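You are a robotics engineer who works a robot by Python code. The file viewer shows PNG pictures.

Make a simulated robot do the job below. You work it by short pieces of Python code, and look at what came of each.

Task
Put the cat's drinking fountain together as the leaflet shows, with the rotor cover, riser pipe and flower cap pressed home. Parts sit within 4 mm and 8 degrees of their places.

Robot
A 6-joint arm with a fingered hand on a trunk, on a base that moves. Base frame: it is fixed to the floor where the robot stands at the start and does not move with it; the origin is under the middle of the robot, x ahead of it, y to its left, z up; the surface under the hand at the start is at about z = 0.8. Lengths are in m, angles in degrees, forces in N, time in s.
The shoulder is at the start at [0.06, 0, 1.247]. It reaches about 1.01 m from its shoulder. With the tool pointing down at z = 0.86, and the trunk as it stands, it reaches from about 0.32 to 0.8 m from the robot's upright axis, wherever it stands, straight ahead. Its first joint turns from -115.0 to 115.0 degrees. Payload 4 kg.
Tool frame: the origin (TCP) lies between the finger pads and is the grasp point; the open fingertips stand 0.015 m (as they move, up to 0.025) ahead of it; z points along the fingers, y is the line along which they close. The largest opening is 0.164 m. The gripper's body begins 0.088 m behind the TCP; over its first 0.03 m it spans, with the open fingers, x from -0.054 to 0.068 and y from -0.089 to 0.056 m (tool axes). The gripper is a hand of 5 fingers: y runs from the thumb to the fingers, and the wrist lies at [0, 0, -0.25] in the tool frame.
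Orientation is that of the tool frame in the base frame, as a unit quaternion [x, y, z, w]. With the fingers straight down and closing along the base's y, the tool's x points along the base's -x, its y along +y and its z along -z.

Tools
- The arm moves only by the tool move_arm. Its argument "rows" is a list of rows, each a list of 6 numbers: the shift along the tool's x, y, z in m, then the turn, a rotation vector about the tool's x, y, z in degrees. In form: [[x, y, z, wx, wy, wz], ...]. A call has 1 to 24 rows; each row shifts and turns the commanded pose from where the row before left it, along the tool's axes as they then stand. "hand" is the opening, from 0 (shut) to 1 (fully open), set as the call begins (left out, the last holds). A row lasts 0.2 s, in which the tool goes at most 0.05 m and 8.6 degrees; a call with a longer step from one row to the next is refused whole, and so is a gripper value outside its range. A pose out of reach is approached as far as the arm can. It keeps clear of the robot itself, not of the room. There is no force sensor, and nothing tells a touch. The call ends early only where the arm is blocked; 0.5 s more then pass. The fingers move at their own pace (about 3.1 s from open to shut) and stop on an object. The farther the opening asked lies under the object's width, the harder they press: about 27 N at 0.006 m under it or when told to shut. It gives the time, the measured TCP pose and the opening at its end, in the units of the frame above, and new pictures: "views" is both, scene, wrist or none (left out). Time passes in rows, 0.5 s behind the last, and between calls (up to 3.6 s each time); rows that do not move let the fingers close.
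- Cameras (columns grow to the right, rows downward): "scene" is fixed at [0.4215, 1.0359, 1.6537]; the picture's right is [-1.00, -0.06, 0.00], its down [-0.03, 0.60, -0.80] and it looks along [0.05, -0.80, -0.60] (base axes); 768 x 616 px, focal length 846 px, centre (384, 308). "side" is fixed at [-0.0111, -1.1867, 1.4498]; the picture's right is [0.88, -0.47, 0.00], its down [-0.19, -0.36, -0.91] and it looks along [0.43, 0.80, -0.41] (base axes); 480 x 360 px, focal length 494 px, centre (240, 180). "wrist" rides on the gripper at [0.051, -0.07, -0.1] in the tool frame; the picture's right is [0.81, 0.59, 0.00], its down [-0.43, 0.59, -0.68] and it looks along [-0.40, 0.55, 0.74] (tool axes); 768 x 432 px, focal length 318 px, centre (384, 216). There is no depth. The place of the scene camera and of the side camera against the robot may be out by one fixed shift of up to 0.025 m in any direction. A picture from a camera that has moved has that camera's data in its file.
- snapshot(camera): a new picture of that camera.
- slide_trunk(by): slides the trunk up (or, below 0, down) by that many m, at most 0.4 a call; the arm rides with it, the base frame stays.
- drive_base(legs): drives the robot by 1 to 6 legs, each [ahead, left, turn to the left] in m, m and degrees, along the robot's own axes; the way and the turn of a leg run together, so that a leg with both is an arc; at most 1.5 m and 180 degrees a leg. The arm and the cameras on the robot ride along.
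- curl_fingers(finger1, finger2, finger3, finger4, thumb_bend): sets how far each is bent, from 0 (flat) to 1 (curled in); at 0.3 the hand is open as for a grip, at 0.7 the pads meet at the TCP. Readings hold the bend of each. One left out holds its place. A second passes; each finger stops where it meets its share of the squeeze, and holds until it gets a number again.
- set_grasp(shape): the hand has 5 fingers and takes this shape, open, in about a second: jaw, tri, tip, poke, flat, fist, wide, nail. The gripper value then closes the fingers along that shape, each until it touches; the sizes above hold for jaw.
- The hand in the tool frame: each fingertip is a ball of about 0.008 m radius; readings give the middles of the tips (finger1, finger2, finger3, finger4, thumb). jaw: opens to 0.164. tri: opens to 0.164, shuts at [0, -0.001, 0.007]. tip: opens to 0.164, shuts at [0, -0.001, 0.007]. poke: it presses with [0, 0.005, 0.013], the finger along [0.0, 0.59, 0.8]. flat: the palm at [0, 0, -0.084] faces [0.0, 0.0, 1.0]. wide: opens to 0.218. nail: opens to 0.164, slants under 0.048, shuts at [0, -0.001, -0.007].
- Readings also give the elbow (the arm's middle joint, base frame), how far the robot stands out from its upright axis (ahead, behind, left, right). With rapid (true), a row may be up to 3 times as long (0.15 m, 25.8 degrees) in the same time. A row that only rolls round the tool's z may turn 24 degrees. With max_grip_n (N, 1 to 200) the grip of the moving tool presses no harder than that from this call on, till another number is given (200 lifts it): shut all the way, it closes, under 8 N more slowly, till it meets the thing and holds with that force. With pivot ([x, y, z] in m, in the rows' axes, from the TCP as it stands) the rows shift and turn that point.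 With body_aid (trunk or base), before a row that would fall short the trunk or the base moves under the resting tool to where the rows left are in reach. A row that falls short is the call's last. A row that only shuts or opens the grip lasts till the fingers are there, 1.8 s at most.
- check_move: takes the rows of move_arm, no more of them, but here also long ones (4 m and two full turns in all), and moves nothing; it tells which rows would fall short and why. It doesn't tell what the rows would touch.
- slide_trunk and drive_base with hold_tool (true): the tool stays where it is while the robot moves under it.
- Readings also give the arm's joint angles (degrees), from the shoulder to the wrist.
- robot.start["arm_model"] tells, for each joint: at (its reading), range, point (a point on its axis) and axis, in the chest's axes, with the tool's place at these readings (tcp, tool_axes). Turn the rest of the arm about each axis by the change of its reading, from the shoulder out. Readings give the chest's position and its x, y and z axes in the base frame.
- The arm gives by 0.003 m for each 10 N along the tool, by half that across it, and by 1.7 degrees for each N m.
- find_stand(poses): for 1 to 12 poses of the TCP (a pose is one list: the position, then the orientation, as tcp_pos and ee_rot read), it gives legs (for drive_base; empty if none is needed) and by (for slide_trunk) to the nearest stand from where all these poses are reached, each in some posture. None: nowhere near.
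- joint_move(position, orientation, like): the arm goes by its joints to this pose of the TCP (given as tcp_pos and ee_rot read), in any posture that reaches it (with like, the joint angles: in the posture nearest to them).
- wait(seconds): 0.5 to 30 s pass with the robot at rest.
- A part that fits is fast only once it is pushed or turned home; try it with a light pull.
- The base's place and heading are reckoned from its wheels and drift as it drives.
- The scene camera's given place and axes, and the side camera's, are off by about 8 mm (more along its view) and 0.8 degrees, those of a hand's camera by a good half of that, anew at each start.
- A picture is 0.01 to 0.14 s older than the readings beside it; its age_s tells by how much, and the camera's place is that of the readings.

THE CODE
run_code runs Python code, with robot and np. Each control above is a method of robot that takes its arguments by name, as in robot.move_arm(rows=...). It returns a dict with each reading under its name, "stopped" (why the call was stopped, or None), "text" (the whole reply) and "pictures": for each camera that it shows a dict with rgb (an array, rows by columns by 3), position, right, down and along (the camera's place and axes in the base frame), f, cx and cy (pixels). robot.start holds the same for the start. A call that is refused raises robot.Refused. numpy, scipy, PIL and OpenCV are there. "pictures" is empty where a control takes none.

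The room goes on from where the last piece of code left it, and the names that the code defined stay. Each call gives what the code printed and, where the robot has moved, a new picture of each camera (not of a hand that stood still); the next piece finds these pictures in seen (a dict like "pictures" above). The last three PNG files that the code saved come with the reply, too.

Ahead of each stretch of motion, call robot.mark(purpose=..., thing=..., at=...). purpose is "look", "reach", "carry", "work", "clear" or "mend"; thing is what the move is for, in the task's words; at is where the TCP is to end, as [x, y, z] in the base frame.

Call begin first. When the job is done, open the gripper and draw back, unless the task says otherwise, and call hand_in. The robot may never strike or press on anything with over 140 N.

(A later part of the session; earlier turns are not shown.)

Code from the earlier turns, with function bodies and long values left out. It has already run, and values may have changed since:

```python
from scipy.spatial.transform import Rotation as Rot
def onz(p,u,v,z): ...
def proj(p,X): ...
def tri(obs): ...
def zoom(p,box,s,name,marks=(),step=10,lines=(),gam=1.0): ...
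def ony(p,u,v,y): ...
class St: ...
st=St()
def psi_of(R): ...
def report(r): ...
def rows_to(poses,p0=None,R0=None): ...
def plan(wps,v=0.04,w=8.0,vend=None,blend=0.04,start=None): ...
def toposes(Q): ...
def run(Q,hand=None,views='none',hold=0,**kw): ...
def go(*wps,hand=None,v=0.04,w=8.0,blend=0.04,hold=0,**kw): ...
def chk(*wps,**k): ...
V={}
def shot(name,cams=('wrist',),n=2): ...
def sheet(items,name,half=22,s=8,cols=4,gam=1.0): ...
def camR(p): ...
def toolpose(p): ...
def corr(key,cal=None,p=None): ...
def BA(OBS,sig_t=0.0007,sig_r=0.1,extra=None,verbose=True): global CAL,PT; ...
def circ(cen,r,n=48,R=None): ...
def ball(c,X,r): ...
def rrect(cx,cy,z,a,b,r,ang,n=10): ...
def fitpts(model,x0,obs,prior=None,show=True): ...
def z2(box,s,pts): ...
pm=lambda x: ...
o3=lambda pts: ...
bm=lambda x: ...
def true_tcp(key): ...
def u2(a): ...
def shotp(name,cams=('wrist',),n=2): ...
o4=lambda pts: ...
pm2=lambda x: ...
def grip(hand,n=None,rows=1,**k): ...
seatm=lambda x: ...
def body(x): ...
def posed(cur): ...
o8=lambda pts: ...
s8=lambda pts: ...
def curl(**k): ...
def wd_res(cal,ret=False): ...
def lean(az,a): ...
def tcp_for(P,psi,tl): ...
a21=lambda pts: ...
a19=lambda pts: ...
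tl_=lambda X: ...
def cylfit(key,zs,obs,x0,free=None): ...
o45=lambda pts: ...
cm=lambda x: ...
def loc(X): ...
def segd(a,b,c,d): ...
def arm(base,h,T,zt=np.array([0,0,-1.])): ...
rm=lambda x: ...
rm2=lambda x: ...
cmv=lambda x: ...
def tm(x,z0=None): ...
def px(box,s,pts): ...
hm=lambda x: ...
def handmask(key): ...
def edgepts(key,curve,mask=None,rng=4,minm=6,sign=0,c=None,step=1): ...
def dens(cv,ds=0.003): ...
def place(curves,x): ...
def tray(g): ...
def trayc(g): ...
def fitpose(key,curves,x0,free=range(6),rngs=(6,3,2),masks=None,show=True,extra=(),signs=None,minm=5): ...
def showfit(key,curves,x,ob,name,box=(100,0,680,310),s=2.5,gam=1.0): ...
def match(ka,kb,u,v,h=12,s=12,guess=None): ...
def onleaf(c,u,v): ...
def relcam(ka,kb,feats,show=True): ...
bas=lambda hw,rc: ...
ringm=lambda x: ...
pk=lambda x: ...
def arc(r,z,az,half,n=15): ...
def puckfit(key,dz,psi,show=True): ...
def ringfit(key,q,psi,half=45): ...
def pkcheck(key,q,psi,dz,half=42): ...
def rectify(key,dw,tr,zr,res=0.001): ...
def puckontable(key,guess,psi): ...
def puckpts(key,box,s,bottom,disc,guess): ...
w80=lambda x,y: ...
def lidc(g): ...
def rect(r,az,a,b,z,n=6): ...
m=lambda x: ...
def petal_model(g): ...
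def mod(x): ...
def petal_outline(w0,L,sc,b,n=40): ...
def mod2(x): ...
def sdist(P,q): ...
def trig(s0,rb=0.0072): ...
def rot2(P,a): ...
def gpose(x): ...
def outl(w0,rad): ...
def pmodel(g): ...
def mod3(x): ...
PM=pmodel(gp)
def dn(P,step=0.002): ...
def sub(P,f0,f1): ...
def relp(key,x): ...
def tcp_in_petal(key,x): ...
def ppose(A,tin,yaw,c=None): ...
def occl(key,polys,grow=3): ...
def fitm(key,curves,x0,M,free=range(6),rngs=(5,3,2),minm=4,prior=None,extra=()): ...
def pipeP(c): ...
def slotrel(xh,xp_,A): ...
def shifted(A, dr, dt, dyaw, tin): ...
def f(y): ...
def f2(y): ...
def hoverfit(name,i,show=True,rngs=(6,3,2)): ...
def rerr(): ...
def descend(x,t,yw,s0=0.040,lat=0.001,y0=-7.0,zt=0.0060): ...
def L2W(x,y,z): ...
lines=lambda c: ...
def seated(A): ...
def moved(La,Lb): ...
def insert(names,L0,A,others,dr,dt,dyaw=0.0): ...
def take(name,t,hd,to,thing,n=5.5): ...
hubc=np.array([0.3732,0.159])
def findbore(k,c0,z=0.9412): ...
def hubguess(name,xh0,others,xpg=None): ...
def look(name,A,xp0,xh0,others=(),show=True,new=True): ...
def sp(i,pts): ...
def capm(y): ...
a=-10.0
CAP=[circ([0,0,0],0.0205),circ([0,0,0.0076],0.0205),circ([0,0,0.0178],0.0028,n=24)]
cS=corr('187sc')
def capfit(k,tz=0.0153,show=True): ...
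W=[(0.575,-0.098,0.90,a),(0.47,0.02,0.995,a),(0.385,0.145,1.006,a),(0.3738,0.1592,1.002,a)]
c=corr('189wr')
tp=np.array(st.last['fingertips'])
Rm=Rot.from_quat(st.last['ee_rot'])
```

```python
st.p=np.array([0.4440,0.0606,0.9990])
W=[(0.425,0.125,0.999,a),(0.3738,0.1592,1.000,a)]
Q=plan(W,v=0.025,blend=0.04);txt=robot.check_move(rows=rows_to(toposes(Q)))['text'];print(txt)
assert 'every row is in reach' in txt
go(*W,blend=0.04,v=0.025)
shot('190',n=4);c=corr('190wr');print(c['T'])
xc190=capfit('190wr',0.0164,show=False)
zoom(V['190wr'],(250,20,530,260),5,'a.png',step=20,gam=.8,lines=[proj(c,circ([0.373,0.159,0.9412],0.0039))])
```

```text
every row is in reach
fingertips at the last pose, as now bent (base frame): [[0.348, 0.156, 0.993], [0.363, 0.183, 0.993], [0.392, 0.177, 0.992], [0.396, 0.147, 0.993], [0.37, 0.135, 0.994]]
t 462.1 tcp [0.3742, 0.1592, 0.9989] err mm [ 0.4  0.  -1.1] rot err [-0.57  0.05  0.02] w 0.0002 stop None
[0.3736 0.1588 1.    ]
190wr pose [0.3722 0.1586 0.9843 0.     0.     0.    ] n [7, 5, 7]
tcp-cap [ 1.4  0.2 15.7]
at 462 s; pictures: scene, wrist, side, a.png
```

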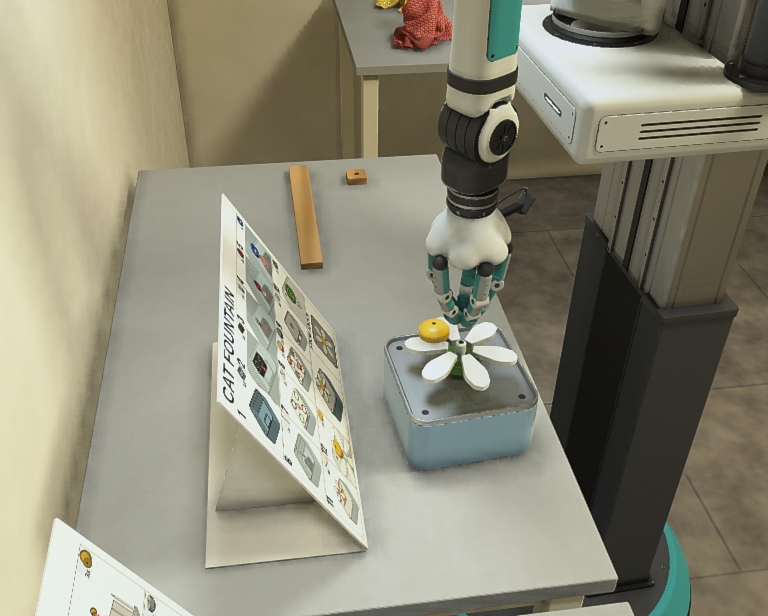

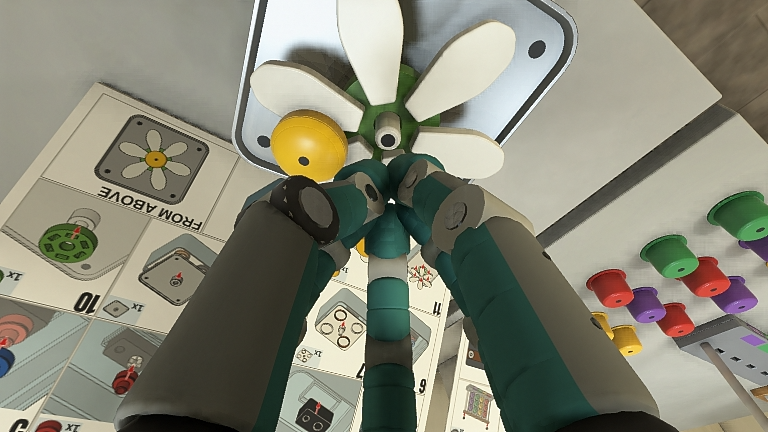

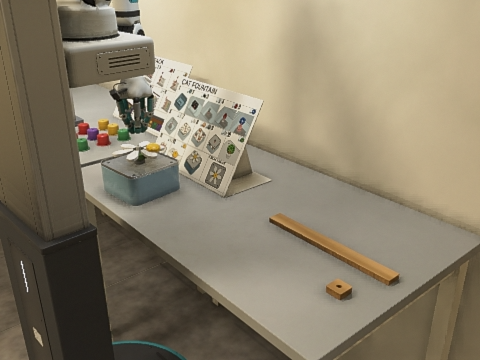

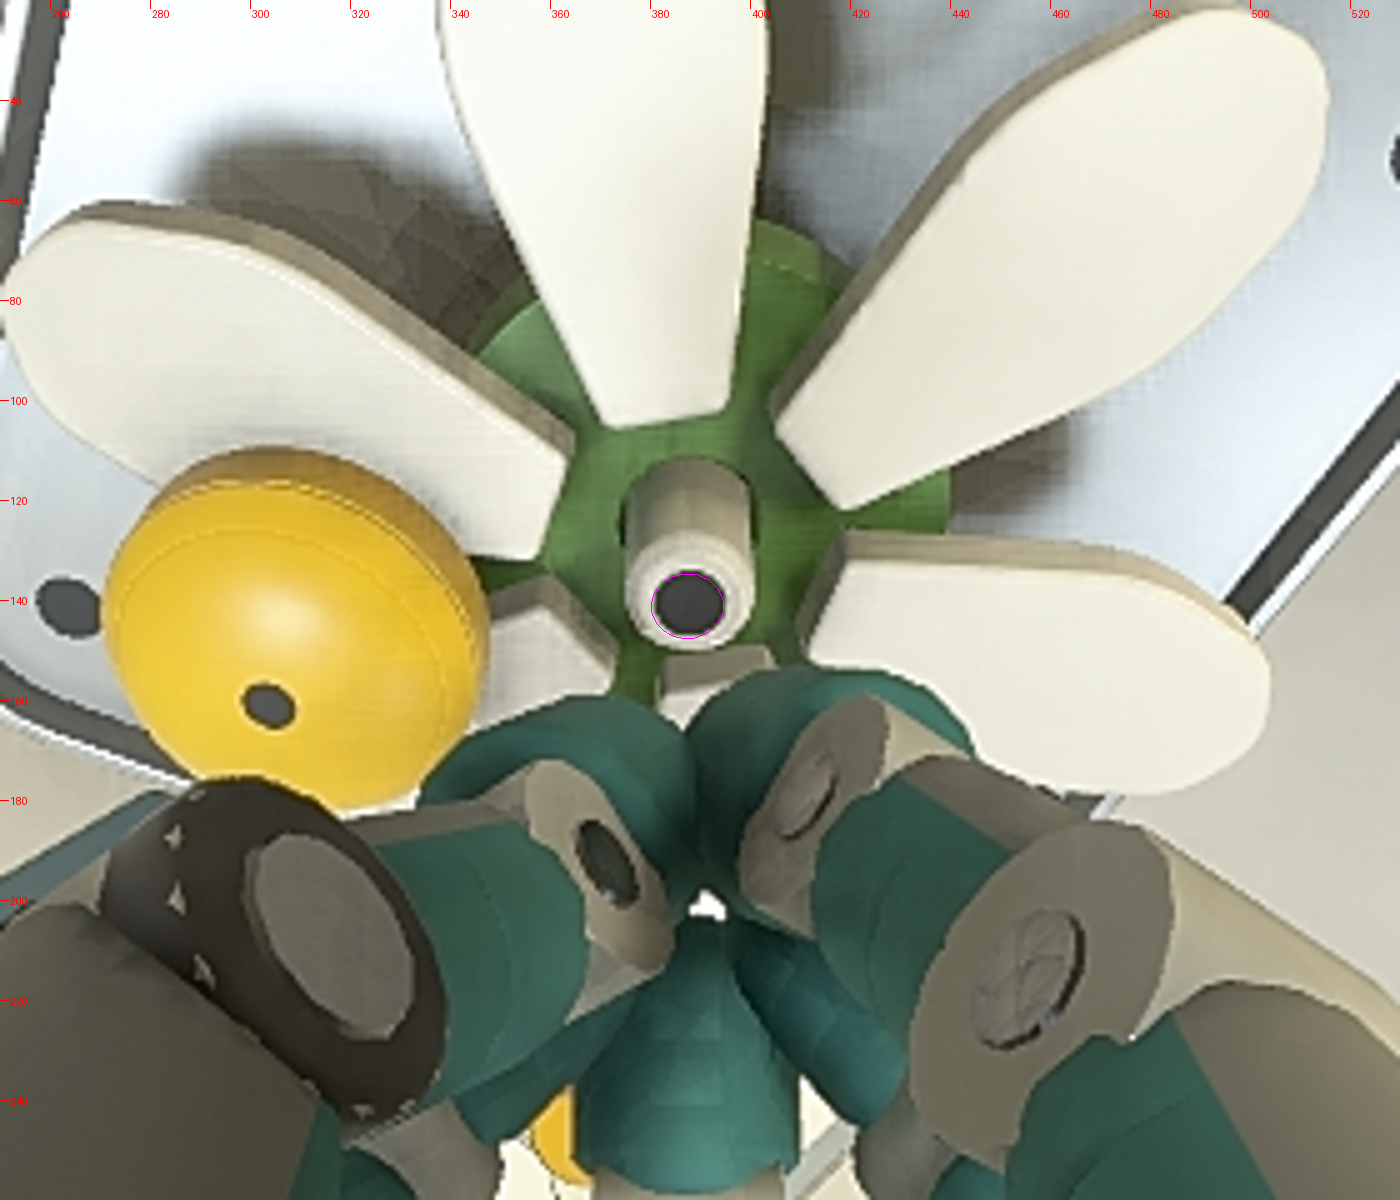

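```python
print(st.last['text'])
shot('190',('wrist','scene','side'),n=4);k='190wr';c=corr(k)
b=findbore(k,hubc);print(b)
h=onz(c,303.8,161,0.9305+0.0178);print(h)
print(tri([(c,303.8,161),(corr('190sc'),433.5,323.3)]))
zoom(V['190sc'],(395,300,530,400),9,'a.png',lines=[proj(cS,place(PM,seated(51.5+60*i))[0]) for i in range(6)])
zoom(V['190si'],(110,130,170,175),18,'b.png')
zoom(V[k],(240,50,400,200),8,'c.png',lines=[proj(c,q+[h[0],h[1],0.9305]) for q in CAP])
```

```text
time: 462.1
tcp_pos: [0.3742, 0.1592, 0.9989]
ee_rot: [0.087, 0.996, -0.005, 0.0]
width: 0.0002
shape: jaw
bend: [0.66, 0.65, 0.65, 0.66, 0.7]
fingertips: [[0.0112, -0.0031, 0.0114], [0.007, 0.009, 0.011], [-0.0062, 0.0091, 0.0105], [-0.0107, -0.0033, 0.0099], [0.0003, -0.0099, 0.009]]
joint angles: [-40.3, 36.2, 0.0, 144.5, 10.4, -0.4, -35.2]
elbow: [0.3569, 0.1279, 1.6558]
joints allow a turn about the tool's z of: [310.0, -240.0]
trunk travel left (down, up): [-0.921, 0.069]
robot x, y, heading: [0.1584, -0.0811, 15.0]
stands out: [0.341, 0.322, 0.319, 0.309]
chest position: [0.1614, -0.0783, 1.3936]
chest axes: [[0.9663, 0.2574, -0.0008], [-0.2574, 0.9663, -0.0018], [0.0003, 0.0019, 1.0]]
190wr pose [0.3725 0.1589 0.9412 0.     0.     0.    ] n [32]
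[0.3725 0.1589 0.9412]
[0.4099 0.1317 0.9483]
(array([0.411 , 0.1314, 0.9482]), [array([-1.5,  0.9]), array([0.6, 0.4])])
at 462 s; pictures: a.png, b.png, c.png
```

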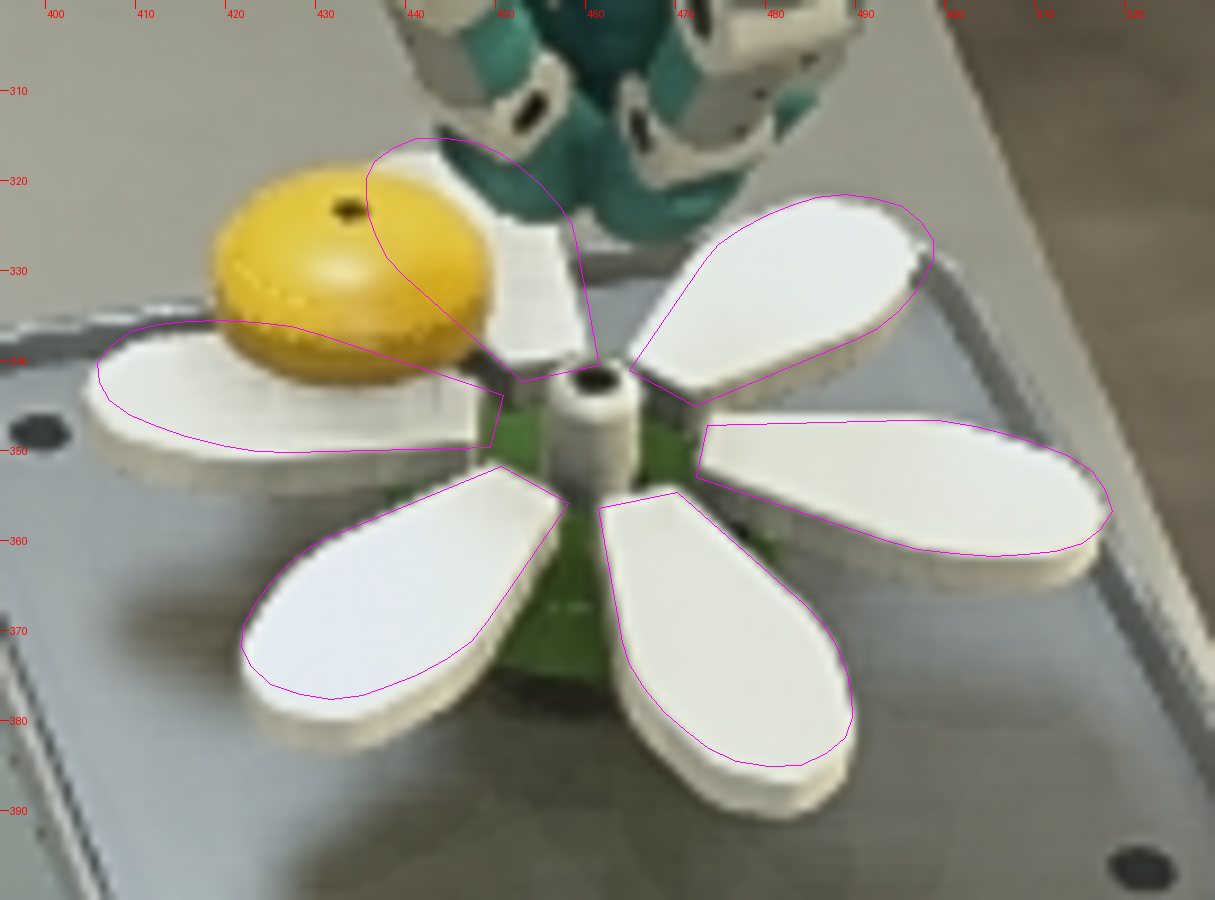

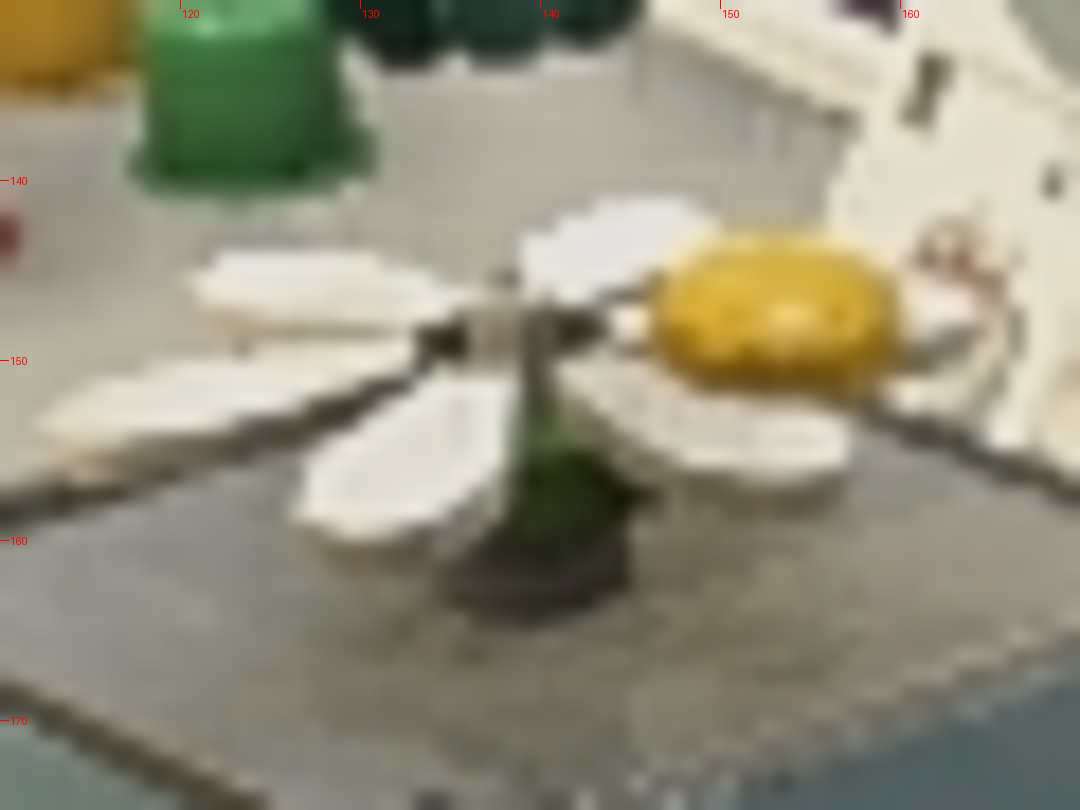

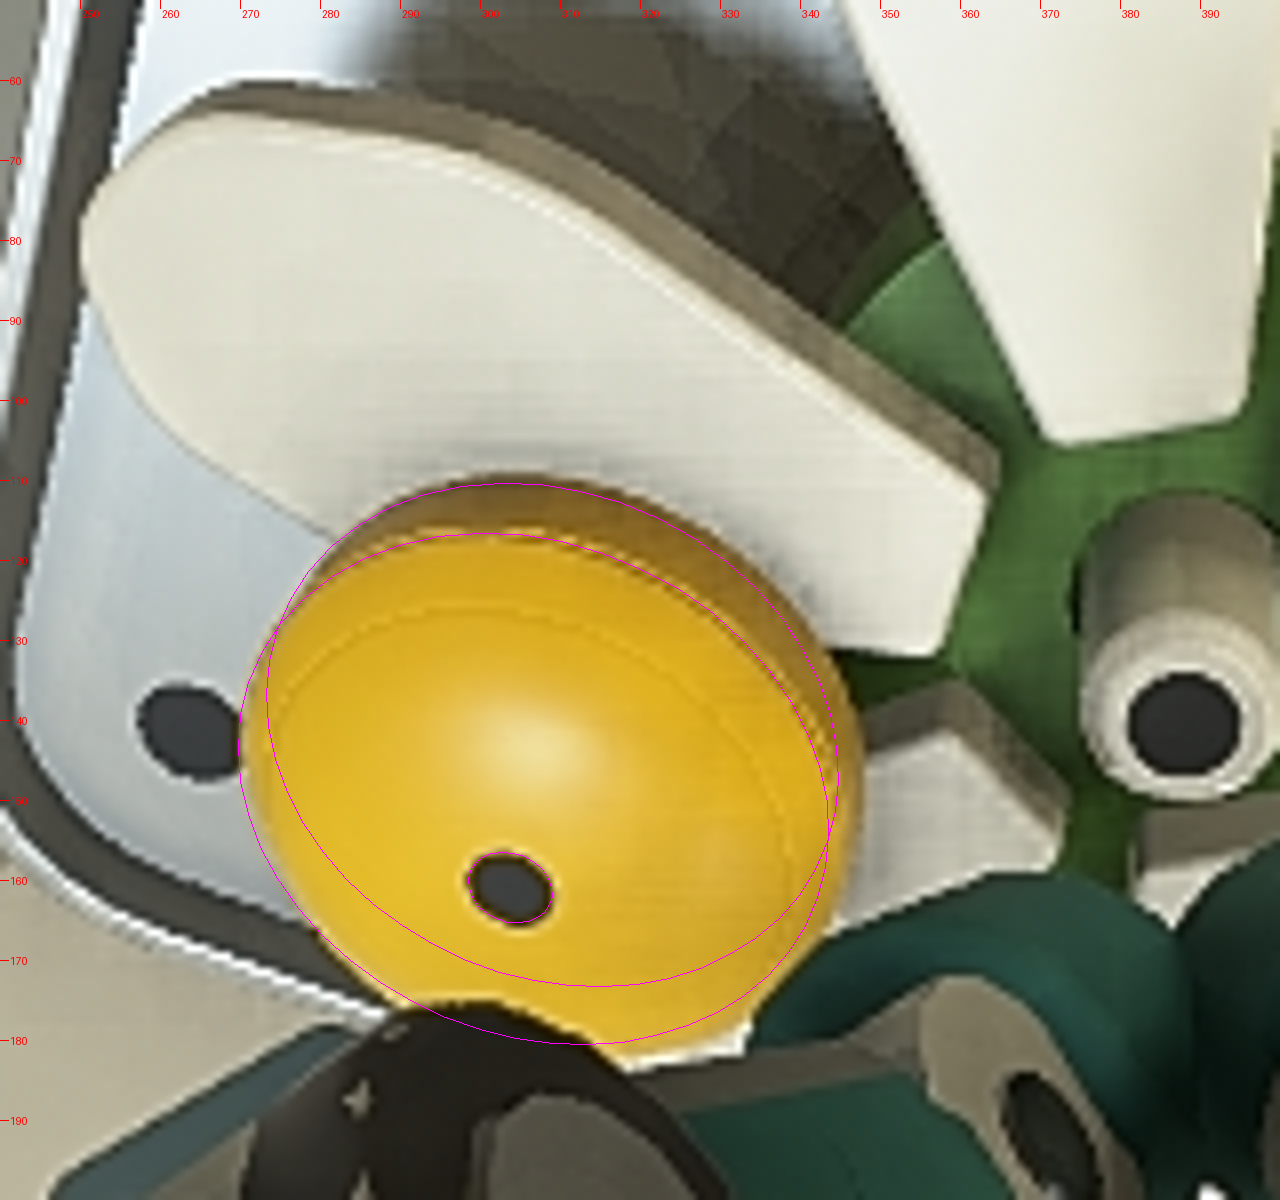

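```python
zoom(V['187wr'],(330,140,450,250),10,'a.png',gam=.6)
zoom(V['190wr'],(260,100,360,190),12,'b.png',gam=1.3)
```

```text
at 462 s; pictures: a.png, b.png
```

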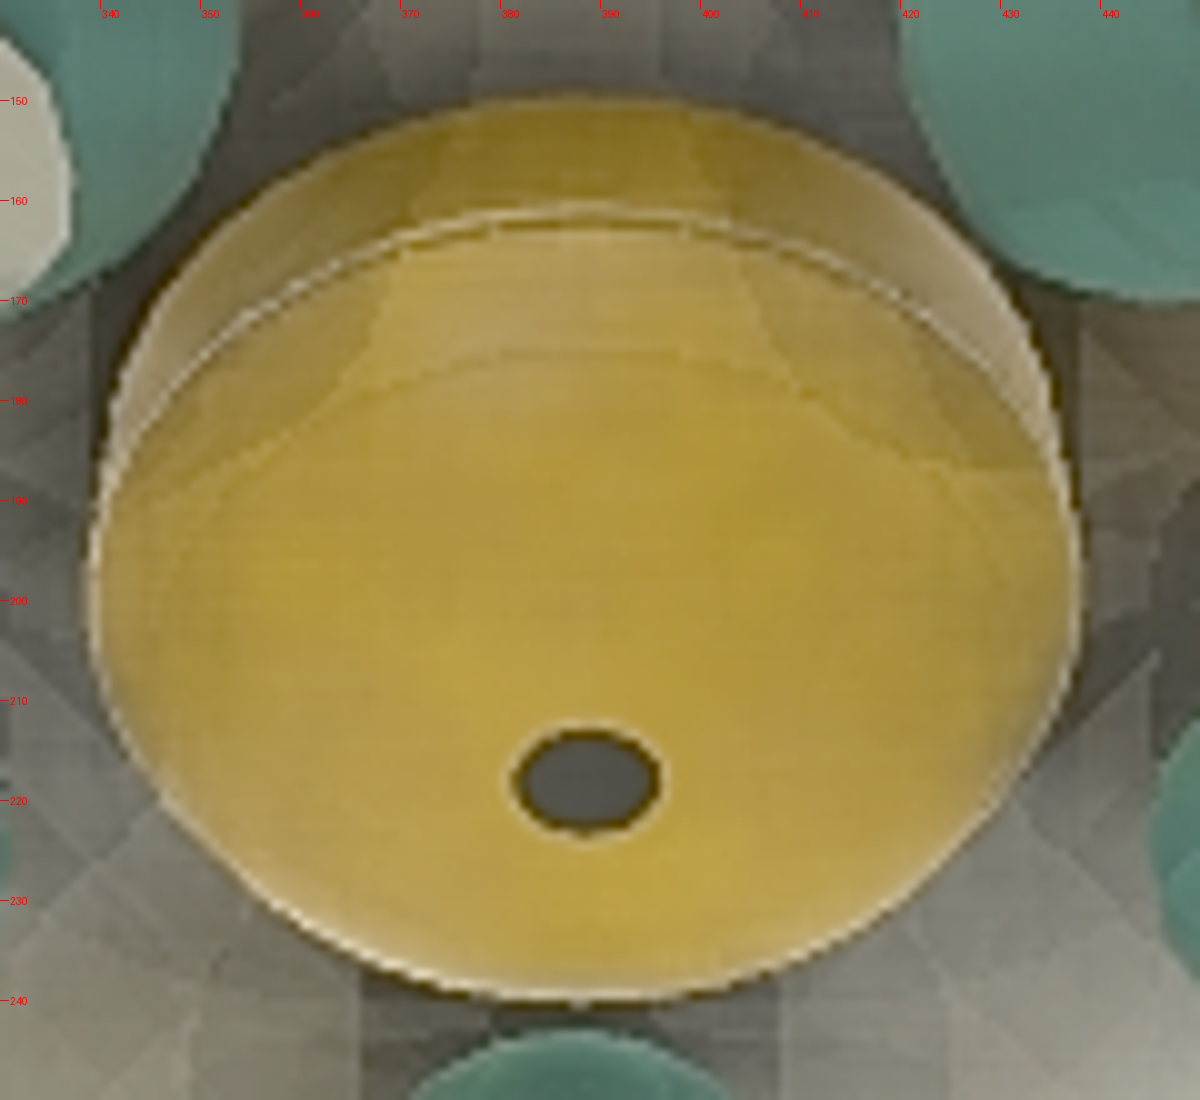

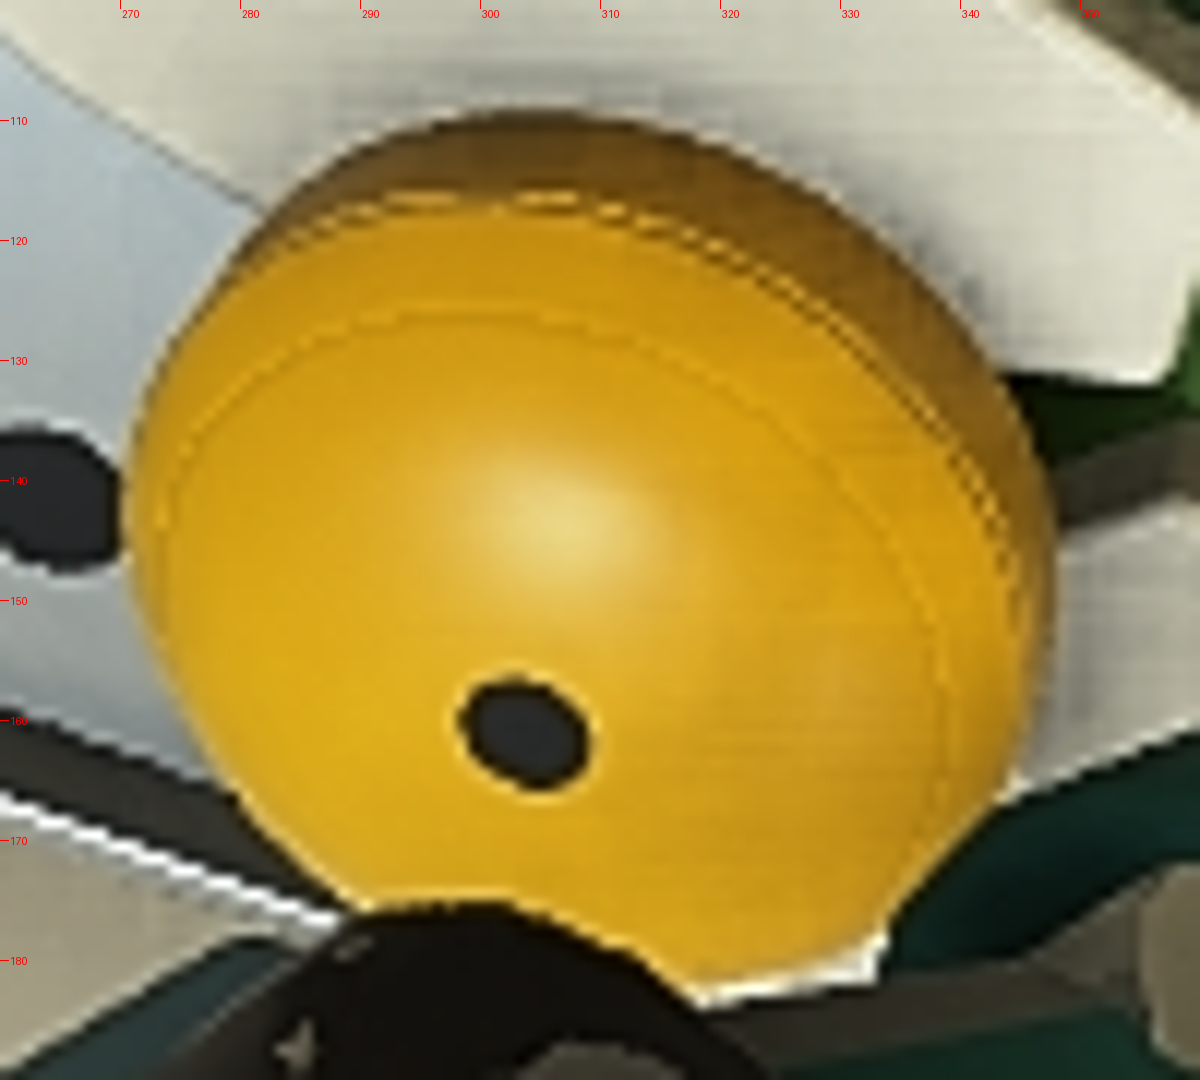

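```python
bA=((330,140,450,250),10);bB=((260,100,360,190),12)
oA=[('187wr',0,px(*bA,[(115,385),(160,287),(250,197),(360,135),(480,100),(590,92),(700,100),(820,137),(930,205),(1010,288),(1052,380)])),
('187wr',1,px(*bA,[(140,445),(220,343),(330,268),(450,221),(590,207),(730,223),(850,273),(950,345),(1030,435)])),
('187wr',2,px(*bA,[(175,575),(215,505),(400,378),(500,353),(590,348),(690,355),(790,388),(960,500),(1005,570)])),
('187wr',3,px(*bA,[(512,780),(661,778),(587,728),(587,834),(535,742),(640,742),(535,818),(640,817)]))]
def capc(g):return [circ([0,0,0],g[0]/1000,n=72),circ([0,0,g[1]/1000],g[0]/1000-0.0001,n=72),circ([0,0,g[3]/1000],g[2]/1000,n=72),circ([0,0,g[5]/1000],g[4]/1000,n=24)]
y=fitpts(lambda y:place(capc(y),np.r_[y[6:8]/1000,0.8023,0,0,0]),np.array([20.5,7.8,17.5,12.5,2.8,17.8,588.6,-103.2]),oA)
CG=y[:6];CP=capc(CG)
oB=[('190wr',0,px(*bB,[(275,203),(340,152),(430,117),(540,106),(650,120),(760,160),(870,228),(960,315),(1020,405),(1055,510)])),
('190wr',1,px(*bB,[(330,218),(430,197),(550,199),(690,240),(810,305),(915,405),(995,520)])),
('190wr',2,px(*bB,[(175,490),(240,395),(340,337),(470,315),(600,327),(720,380),(830,463),(910,575),(945,700)])),
('190wr',3,px(*bB,[(457,718),(592,745),(515,676),(540,792),(475,688),(572,697),(480,768),(578,778)]))]
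y=fitpts(lambda y:place(CP,np.r_[y[:3]/1000,0,y[3:]]),np.array([409,132,930,0,0.]),oB)
xcB=np.r_[y[:3]/1000,0,y[3:]];n_=Rot.from_rotvec(np.radians([y[3],y[4],0])).apply([0,0,1])
print('lean',np.degrees(np.hypot(*n_[:2])),np.degrees(np.arctan2(n_[1],n_[0])))
```

```text
fit [  20.8172    8.6174   17.7709   13.0917    2.9489   17.6978  588.5995 -103.1682] rms 0.38 n 37
fit [406.7145 131.8972 934.1529   2.9538   2.9843] rms 0.2 n 34
lean 4.195190075737158 -44.706340362558905
at 462 s; pictures: none, as the robot has not moved
```

```python
tl=np.array([2.25,2.7]);nn=Rot.from_rotvec(np.radians([*tl,0])).apply([0,0,1]);print(nn)
C0=np.array([0.4092,0.1320,0.9295]);a=-18.0
H=C0+nn*0.040
W=[(H[0],H[1]+0.002,0.986,a,*tl),(*H,a,*tl)]
Q=plan(W,v=0.012,blend=0.02);txt=robot.check_move(rows=rows_to(toposes(Q)))['text'];print(len(Q),txt)
assert 'every row is in reach' in txt
robot.mark(purpose='mend',thing='yellow flower cap',at=list(C0+nn*0.0146))
go(*W,blend=0.02,v=0.012,hand=0.29)
shot('191',('wrist','scene'),n=4);c=corr('191wr');print(c['T'],np.round(V['191wr']['tips']*1000,1).tolist())
print([l for l in st.last['text'].split('\n') if 'joint a' in l])
zoom(V['191wr'],(320,100,460,220),9,'a.png',lines=[proj(c,q) for q in place(CP,np.r_[C0,0,2.9,2.9])])
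```

```text
[ 0.0471 -0.0392  0.9981]
7 every row is in reach
fingertips at the last pose, as now bent (base frame): [[0.4, 0.131, 0.958], [0.407, 0.141, 0.959], [0.419, 0.137, 0.958], [0.42, 0.124, 0.958], [0.408, 0.121, 0.96]]
t 464.1 tcp [0.4117, 0.1303, 0.968] err mm [ 0.6 -0.1 -1.4] rot err [-0.4   0.26 -0.29] w 0.0472 stop None
[0.4115 0.129  0.9687] [[30.0, -9.9, 7.7], [18.7, 24.5, 7.5], [-19.1, 25.9, 6.6], [-30.0, -10.3, 6.7], [0.5, -32.2, 7.5]]
['joint angles: [-27.2, 42.8, 0.0, 141.5, -43.9, -5.0, 14.2]']
at 464 s; pictures: scene, wrist, side, a.png
```

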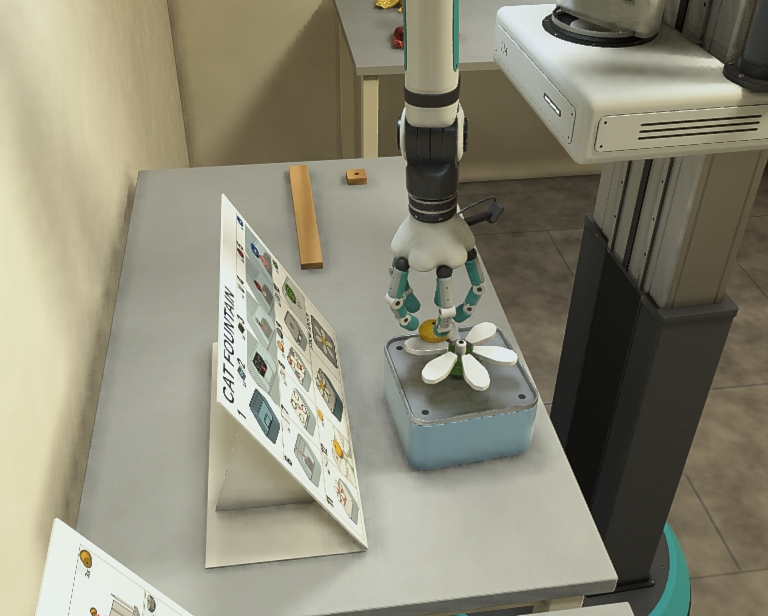

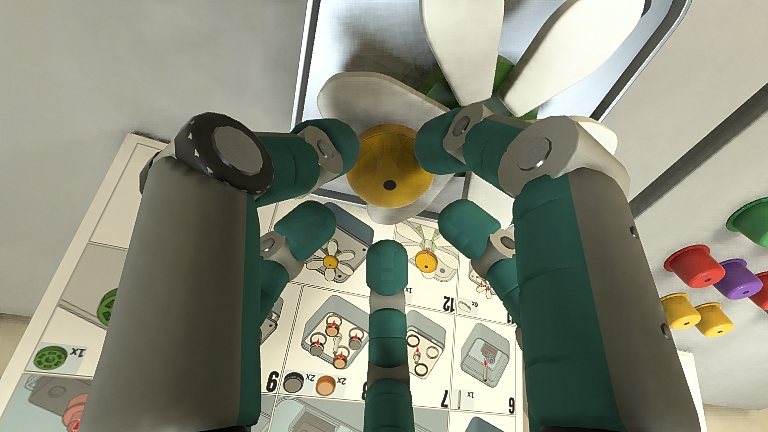

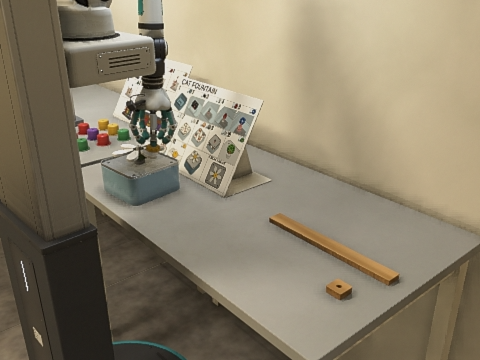

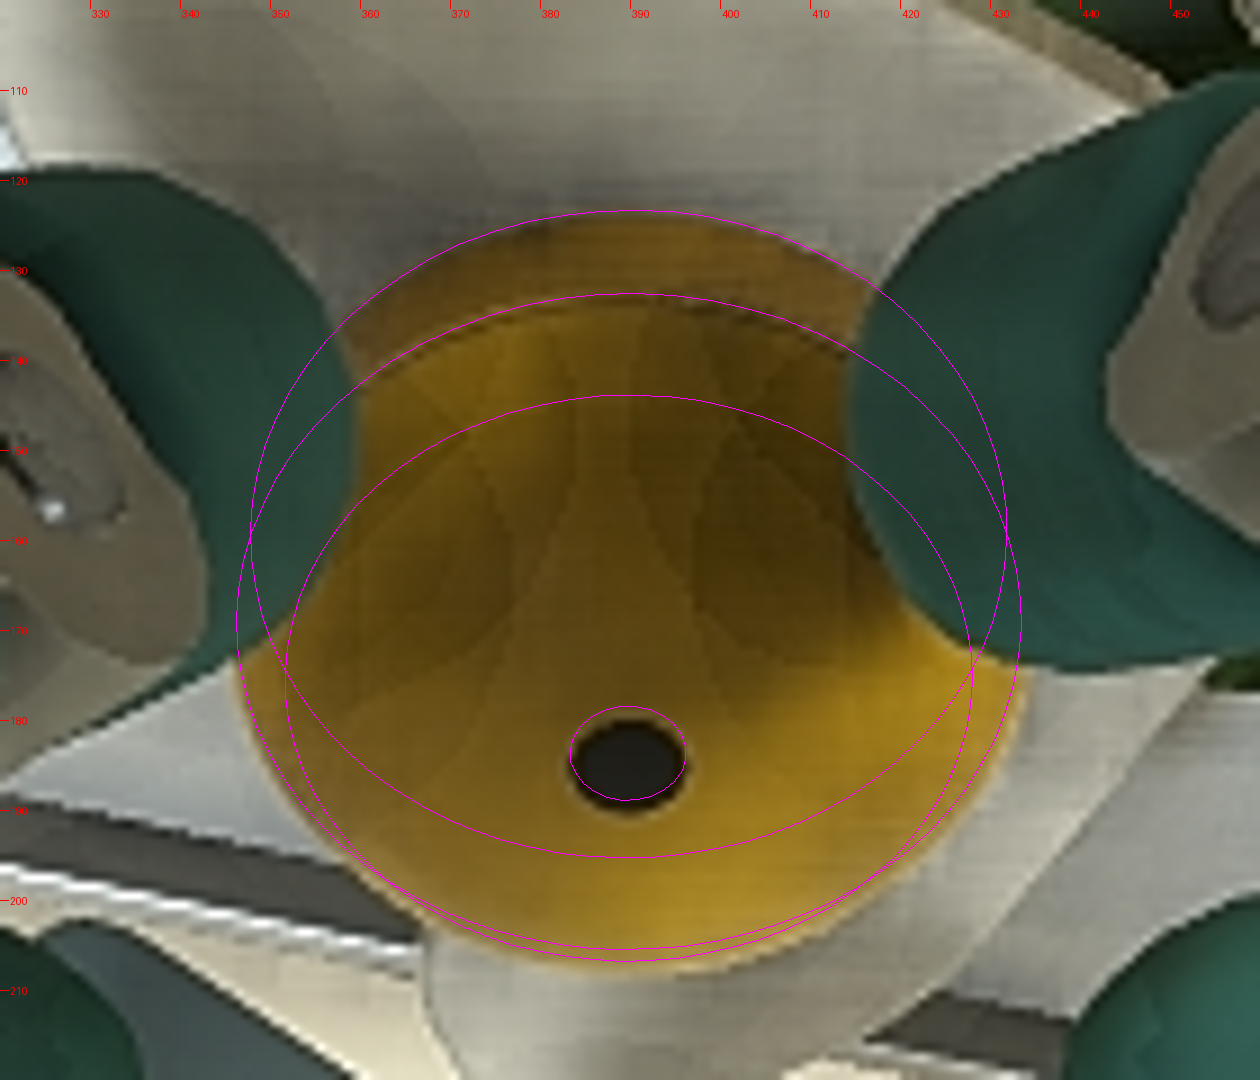

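```python
p=corr('191wr')
cur=place(CP,[*C0,0,2.9,2.9])
print([np.array(c).shape for c in cur])
from PIL import Image
Image.fromarray(np.array(V['191wr']['rgb']).astype(np.uint8)).resize((1536,864),Image.LANCZOS).save('a.png')
```

```text
[(73, 3), (73, 3), (73, 3), (25, 3)]
at 464 s; pictures: a.png
```

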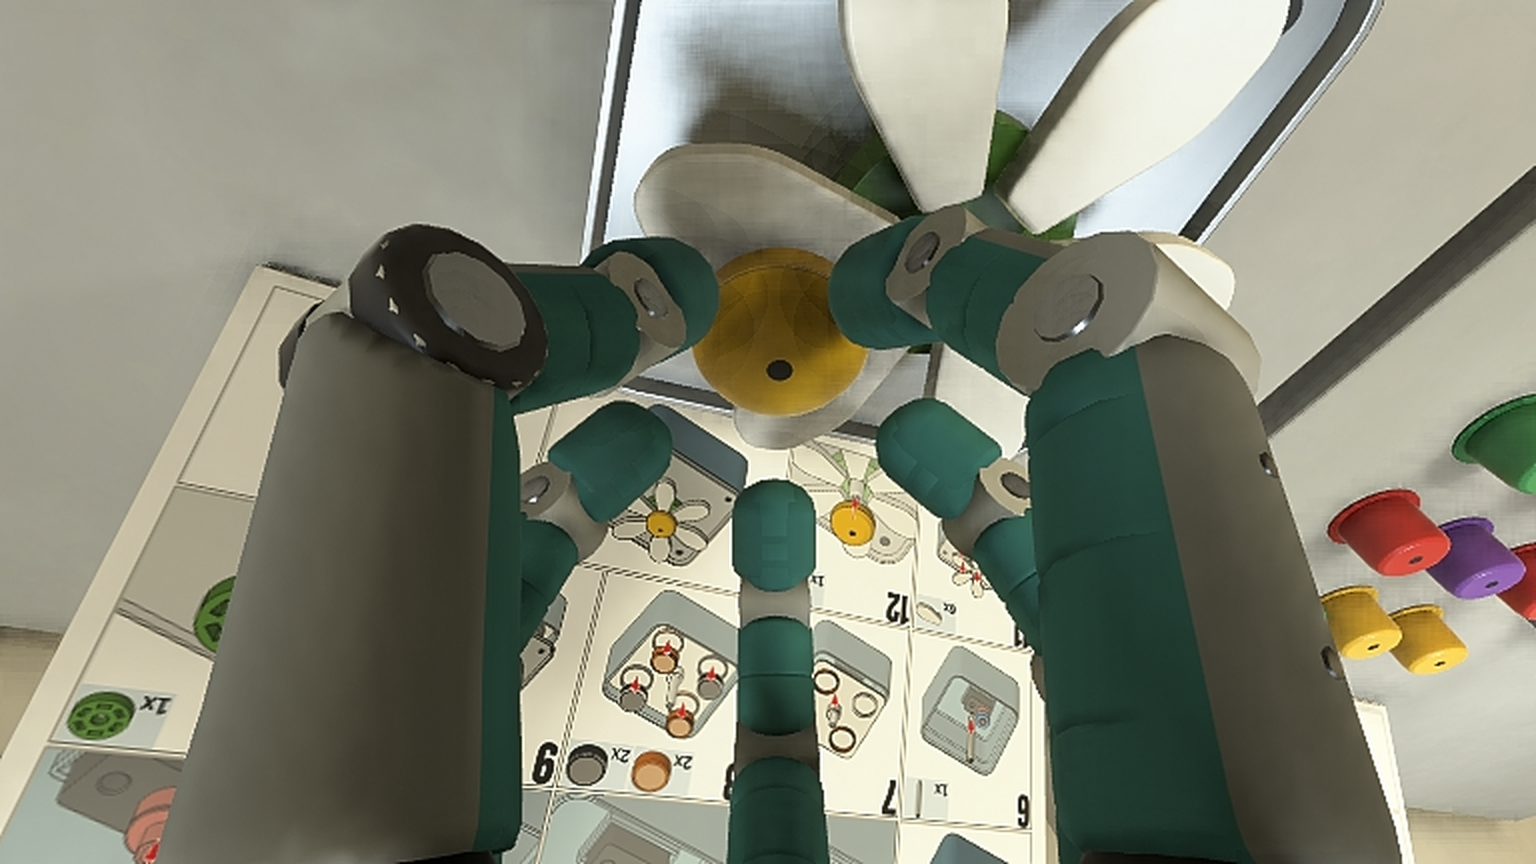

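```python
sh=np.array([-0.0005,0.0011,0.0])
tgt=C0+nn*0.0175+sh
robot.mark(purpose="mend",thing="flower cap",at=[float(v) for v in (C0+nn*0.015)])
W=[(*tgt,a,*tl)]
print(robot.check_move(rows=rows_to(toposes(plan(W,v=0.008))))['text'][:300])
go(*W,v=0.008,hold=1)
shot('192',('wrist','scene','side'))
c=corr('192wr');print(c['T'], (c['T']-C0)@nn)
cur=place(CP,[*C0,0,2.9,2.9])
zoom(V['192wr'],(290,90,490,280),6,'a.png',lines=[proj(c,q) for q in cur],step=20)
zoom(V['192wr'],(290,90,490,280),6,'b.png',step=20,gam=0.7)
```

```text
every row is in reach
fingertips at the last pose, as now bent (base frame): [[0.378, 0.132, 0.941], [0.399, 0.162, 0.941], [0.435, 0.151, 0.939], [0.435, 0.114, 0.938], [0.399, 0.102, 0.939]]
t 465.8 tcp [0.4111, 0.1332, 0.9459] err mm [ 1.6  0.8 -1.1] rot err [-0.39  0.26 -0.18] w 0.0478 stop None
[0.4107 0.1317 0.9459] 0.016465860256160227
at 466 s; pictures: scene, wrist, side, a.png, b.png
```

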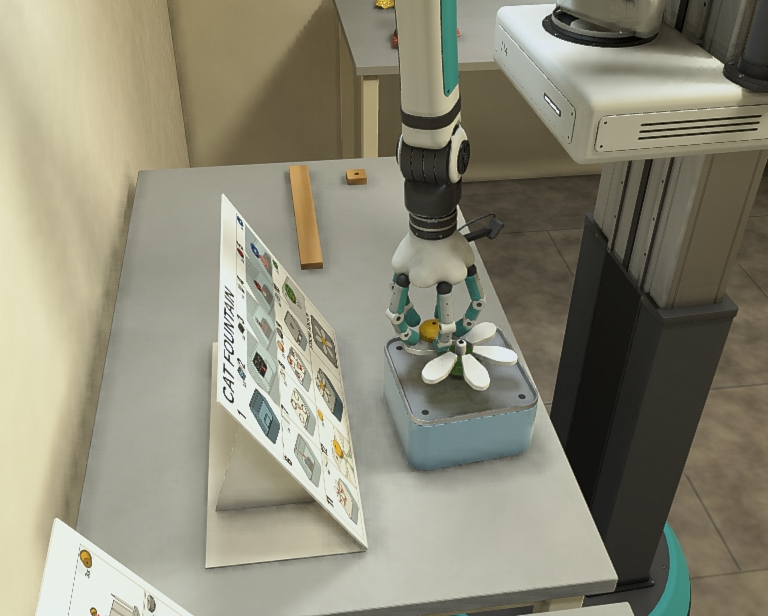

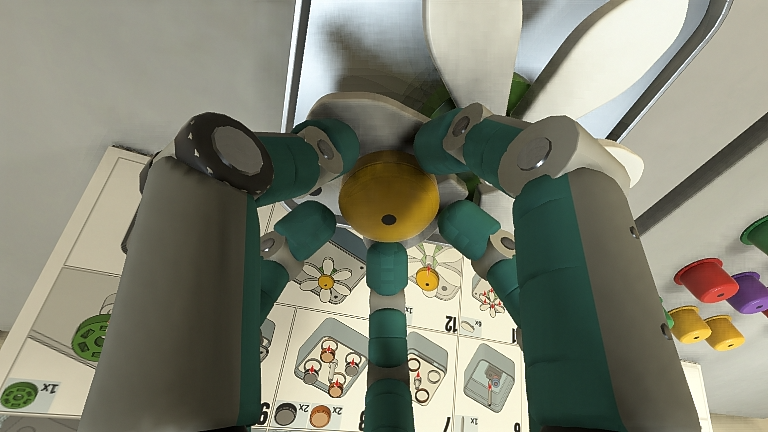

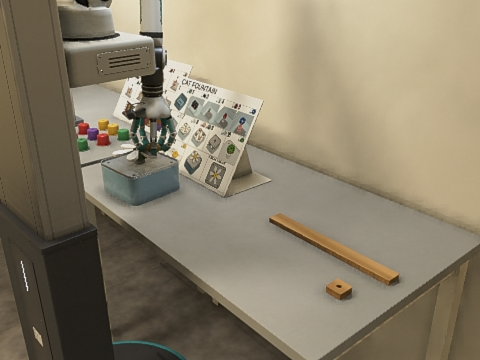

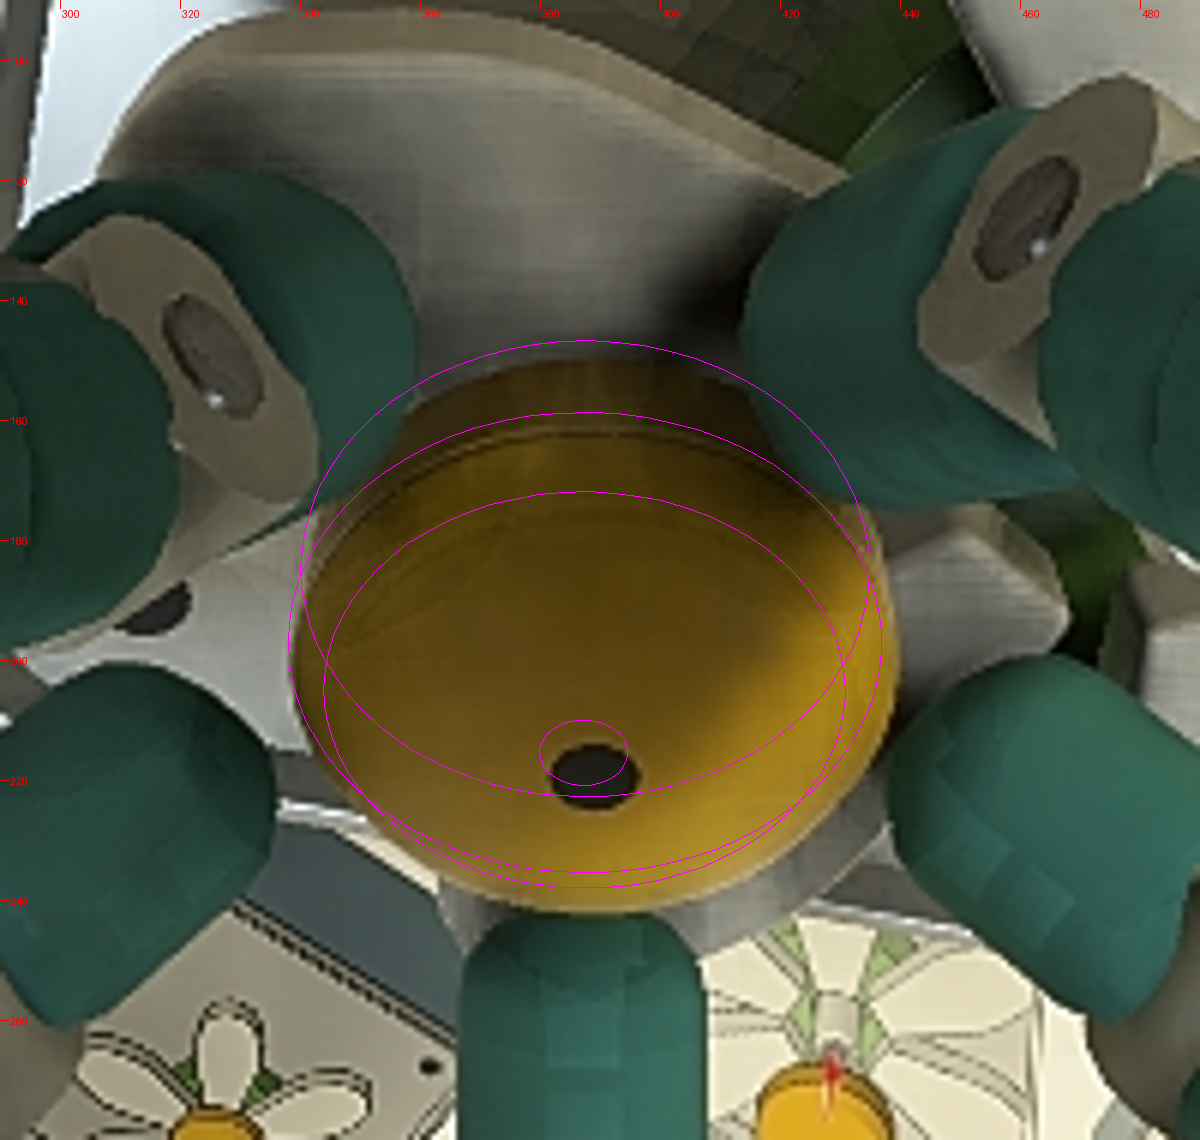

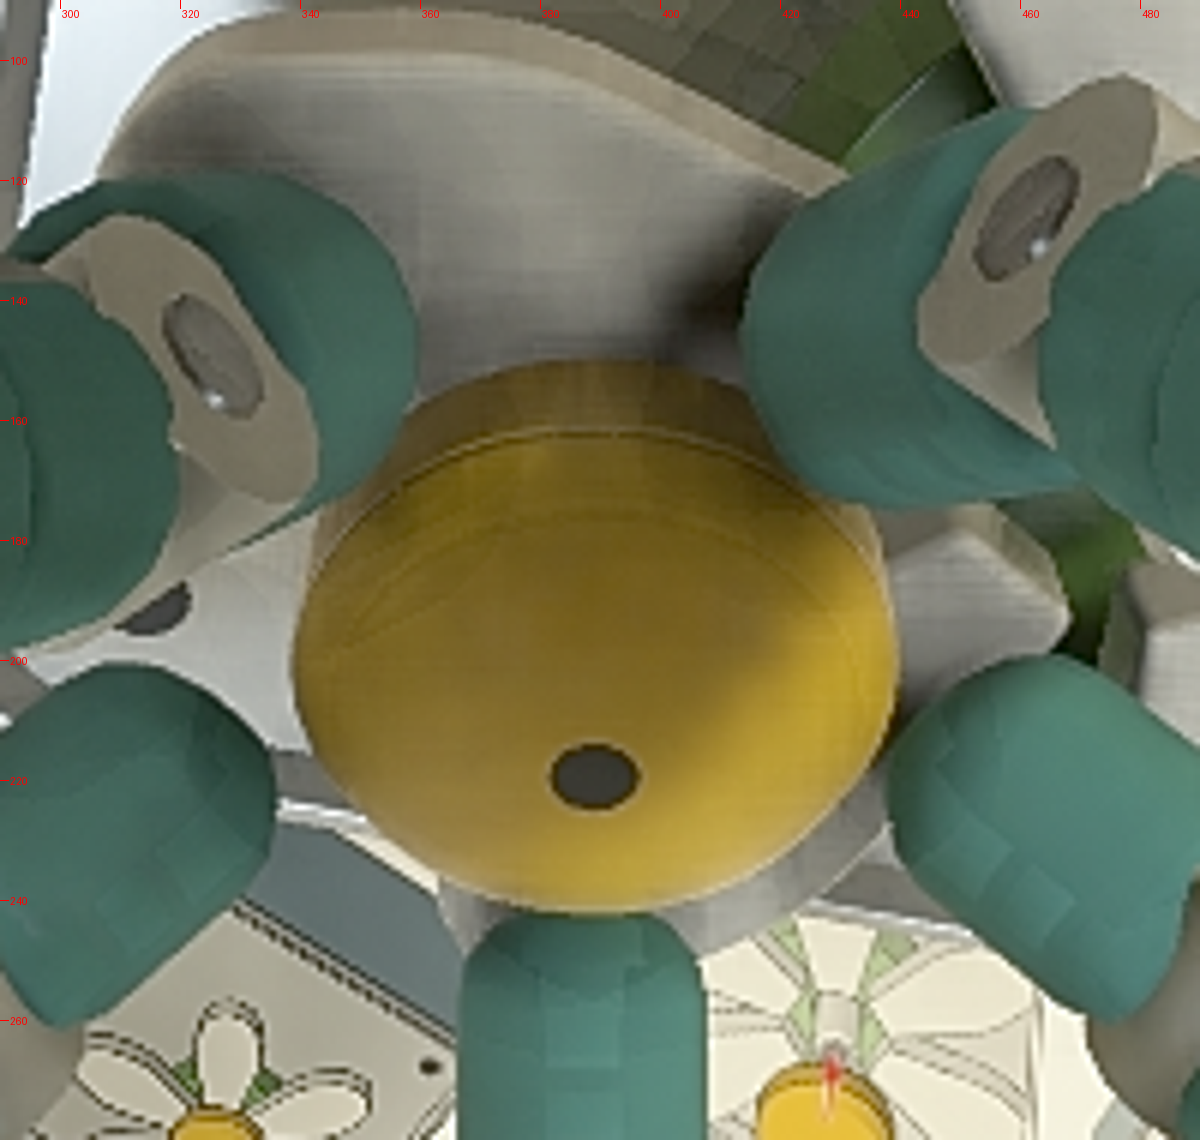

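```python
box=(290,90,490,280)
def P6(pts): return px(box,6,pts)
rim=P6([(410,410),(450,385),(500,368),(550,361),(600,359),(650,362),(700,372),(745,392)])
sho=P6([(370,497),(420,465),(480,444),(540,433),(600,431),(660,435),(720,450),(770,472)])
hole=P6([(551,777),(563,753),(594,744),(626,753),(639,777),(626,800),(594,809),(563,800)])
sil=P6([(292,665),(300,730),(330,790),(380,845),(440,882),(520,906),(590,912),(670,905),(750,878),(820,833),(870,770),(895,700),(897,650)])
for k in ['191wr','192wr']:
    c=corr(k);print(k,c['T'],c['position'])
print([ (np.round(np.linalg.norm(c[0,:2]),4),np.round(c[0,2],4)) for c in CP])
```

```text
191wr [0.4115 0.129  0.9687] [0.3461 0.0741 1.0651]
192wr [0.4107 0.1317 0.9459] [0.3454 0.0766 1.0422]
[(np.float64(0.0208), np.float64(0.0)), (np.float64(0.0207), np.float64(0.0086)), (np.float64(0.0178), np.float64(0.0131)), (np.float64(0.0029), np.float64(0.0177))]
at 466 s; pictures: none, as the robot has not moved
```

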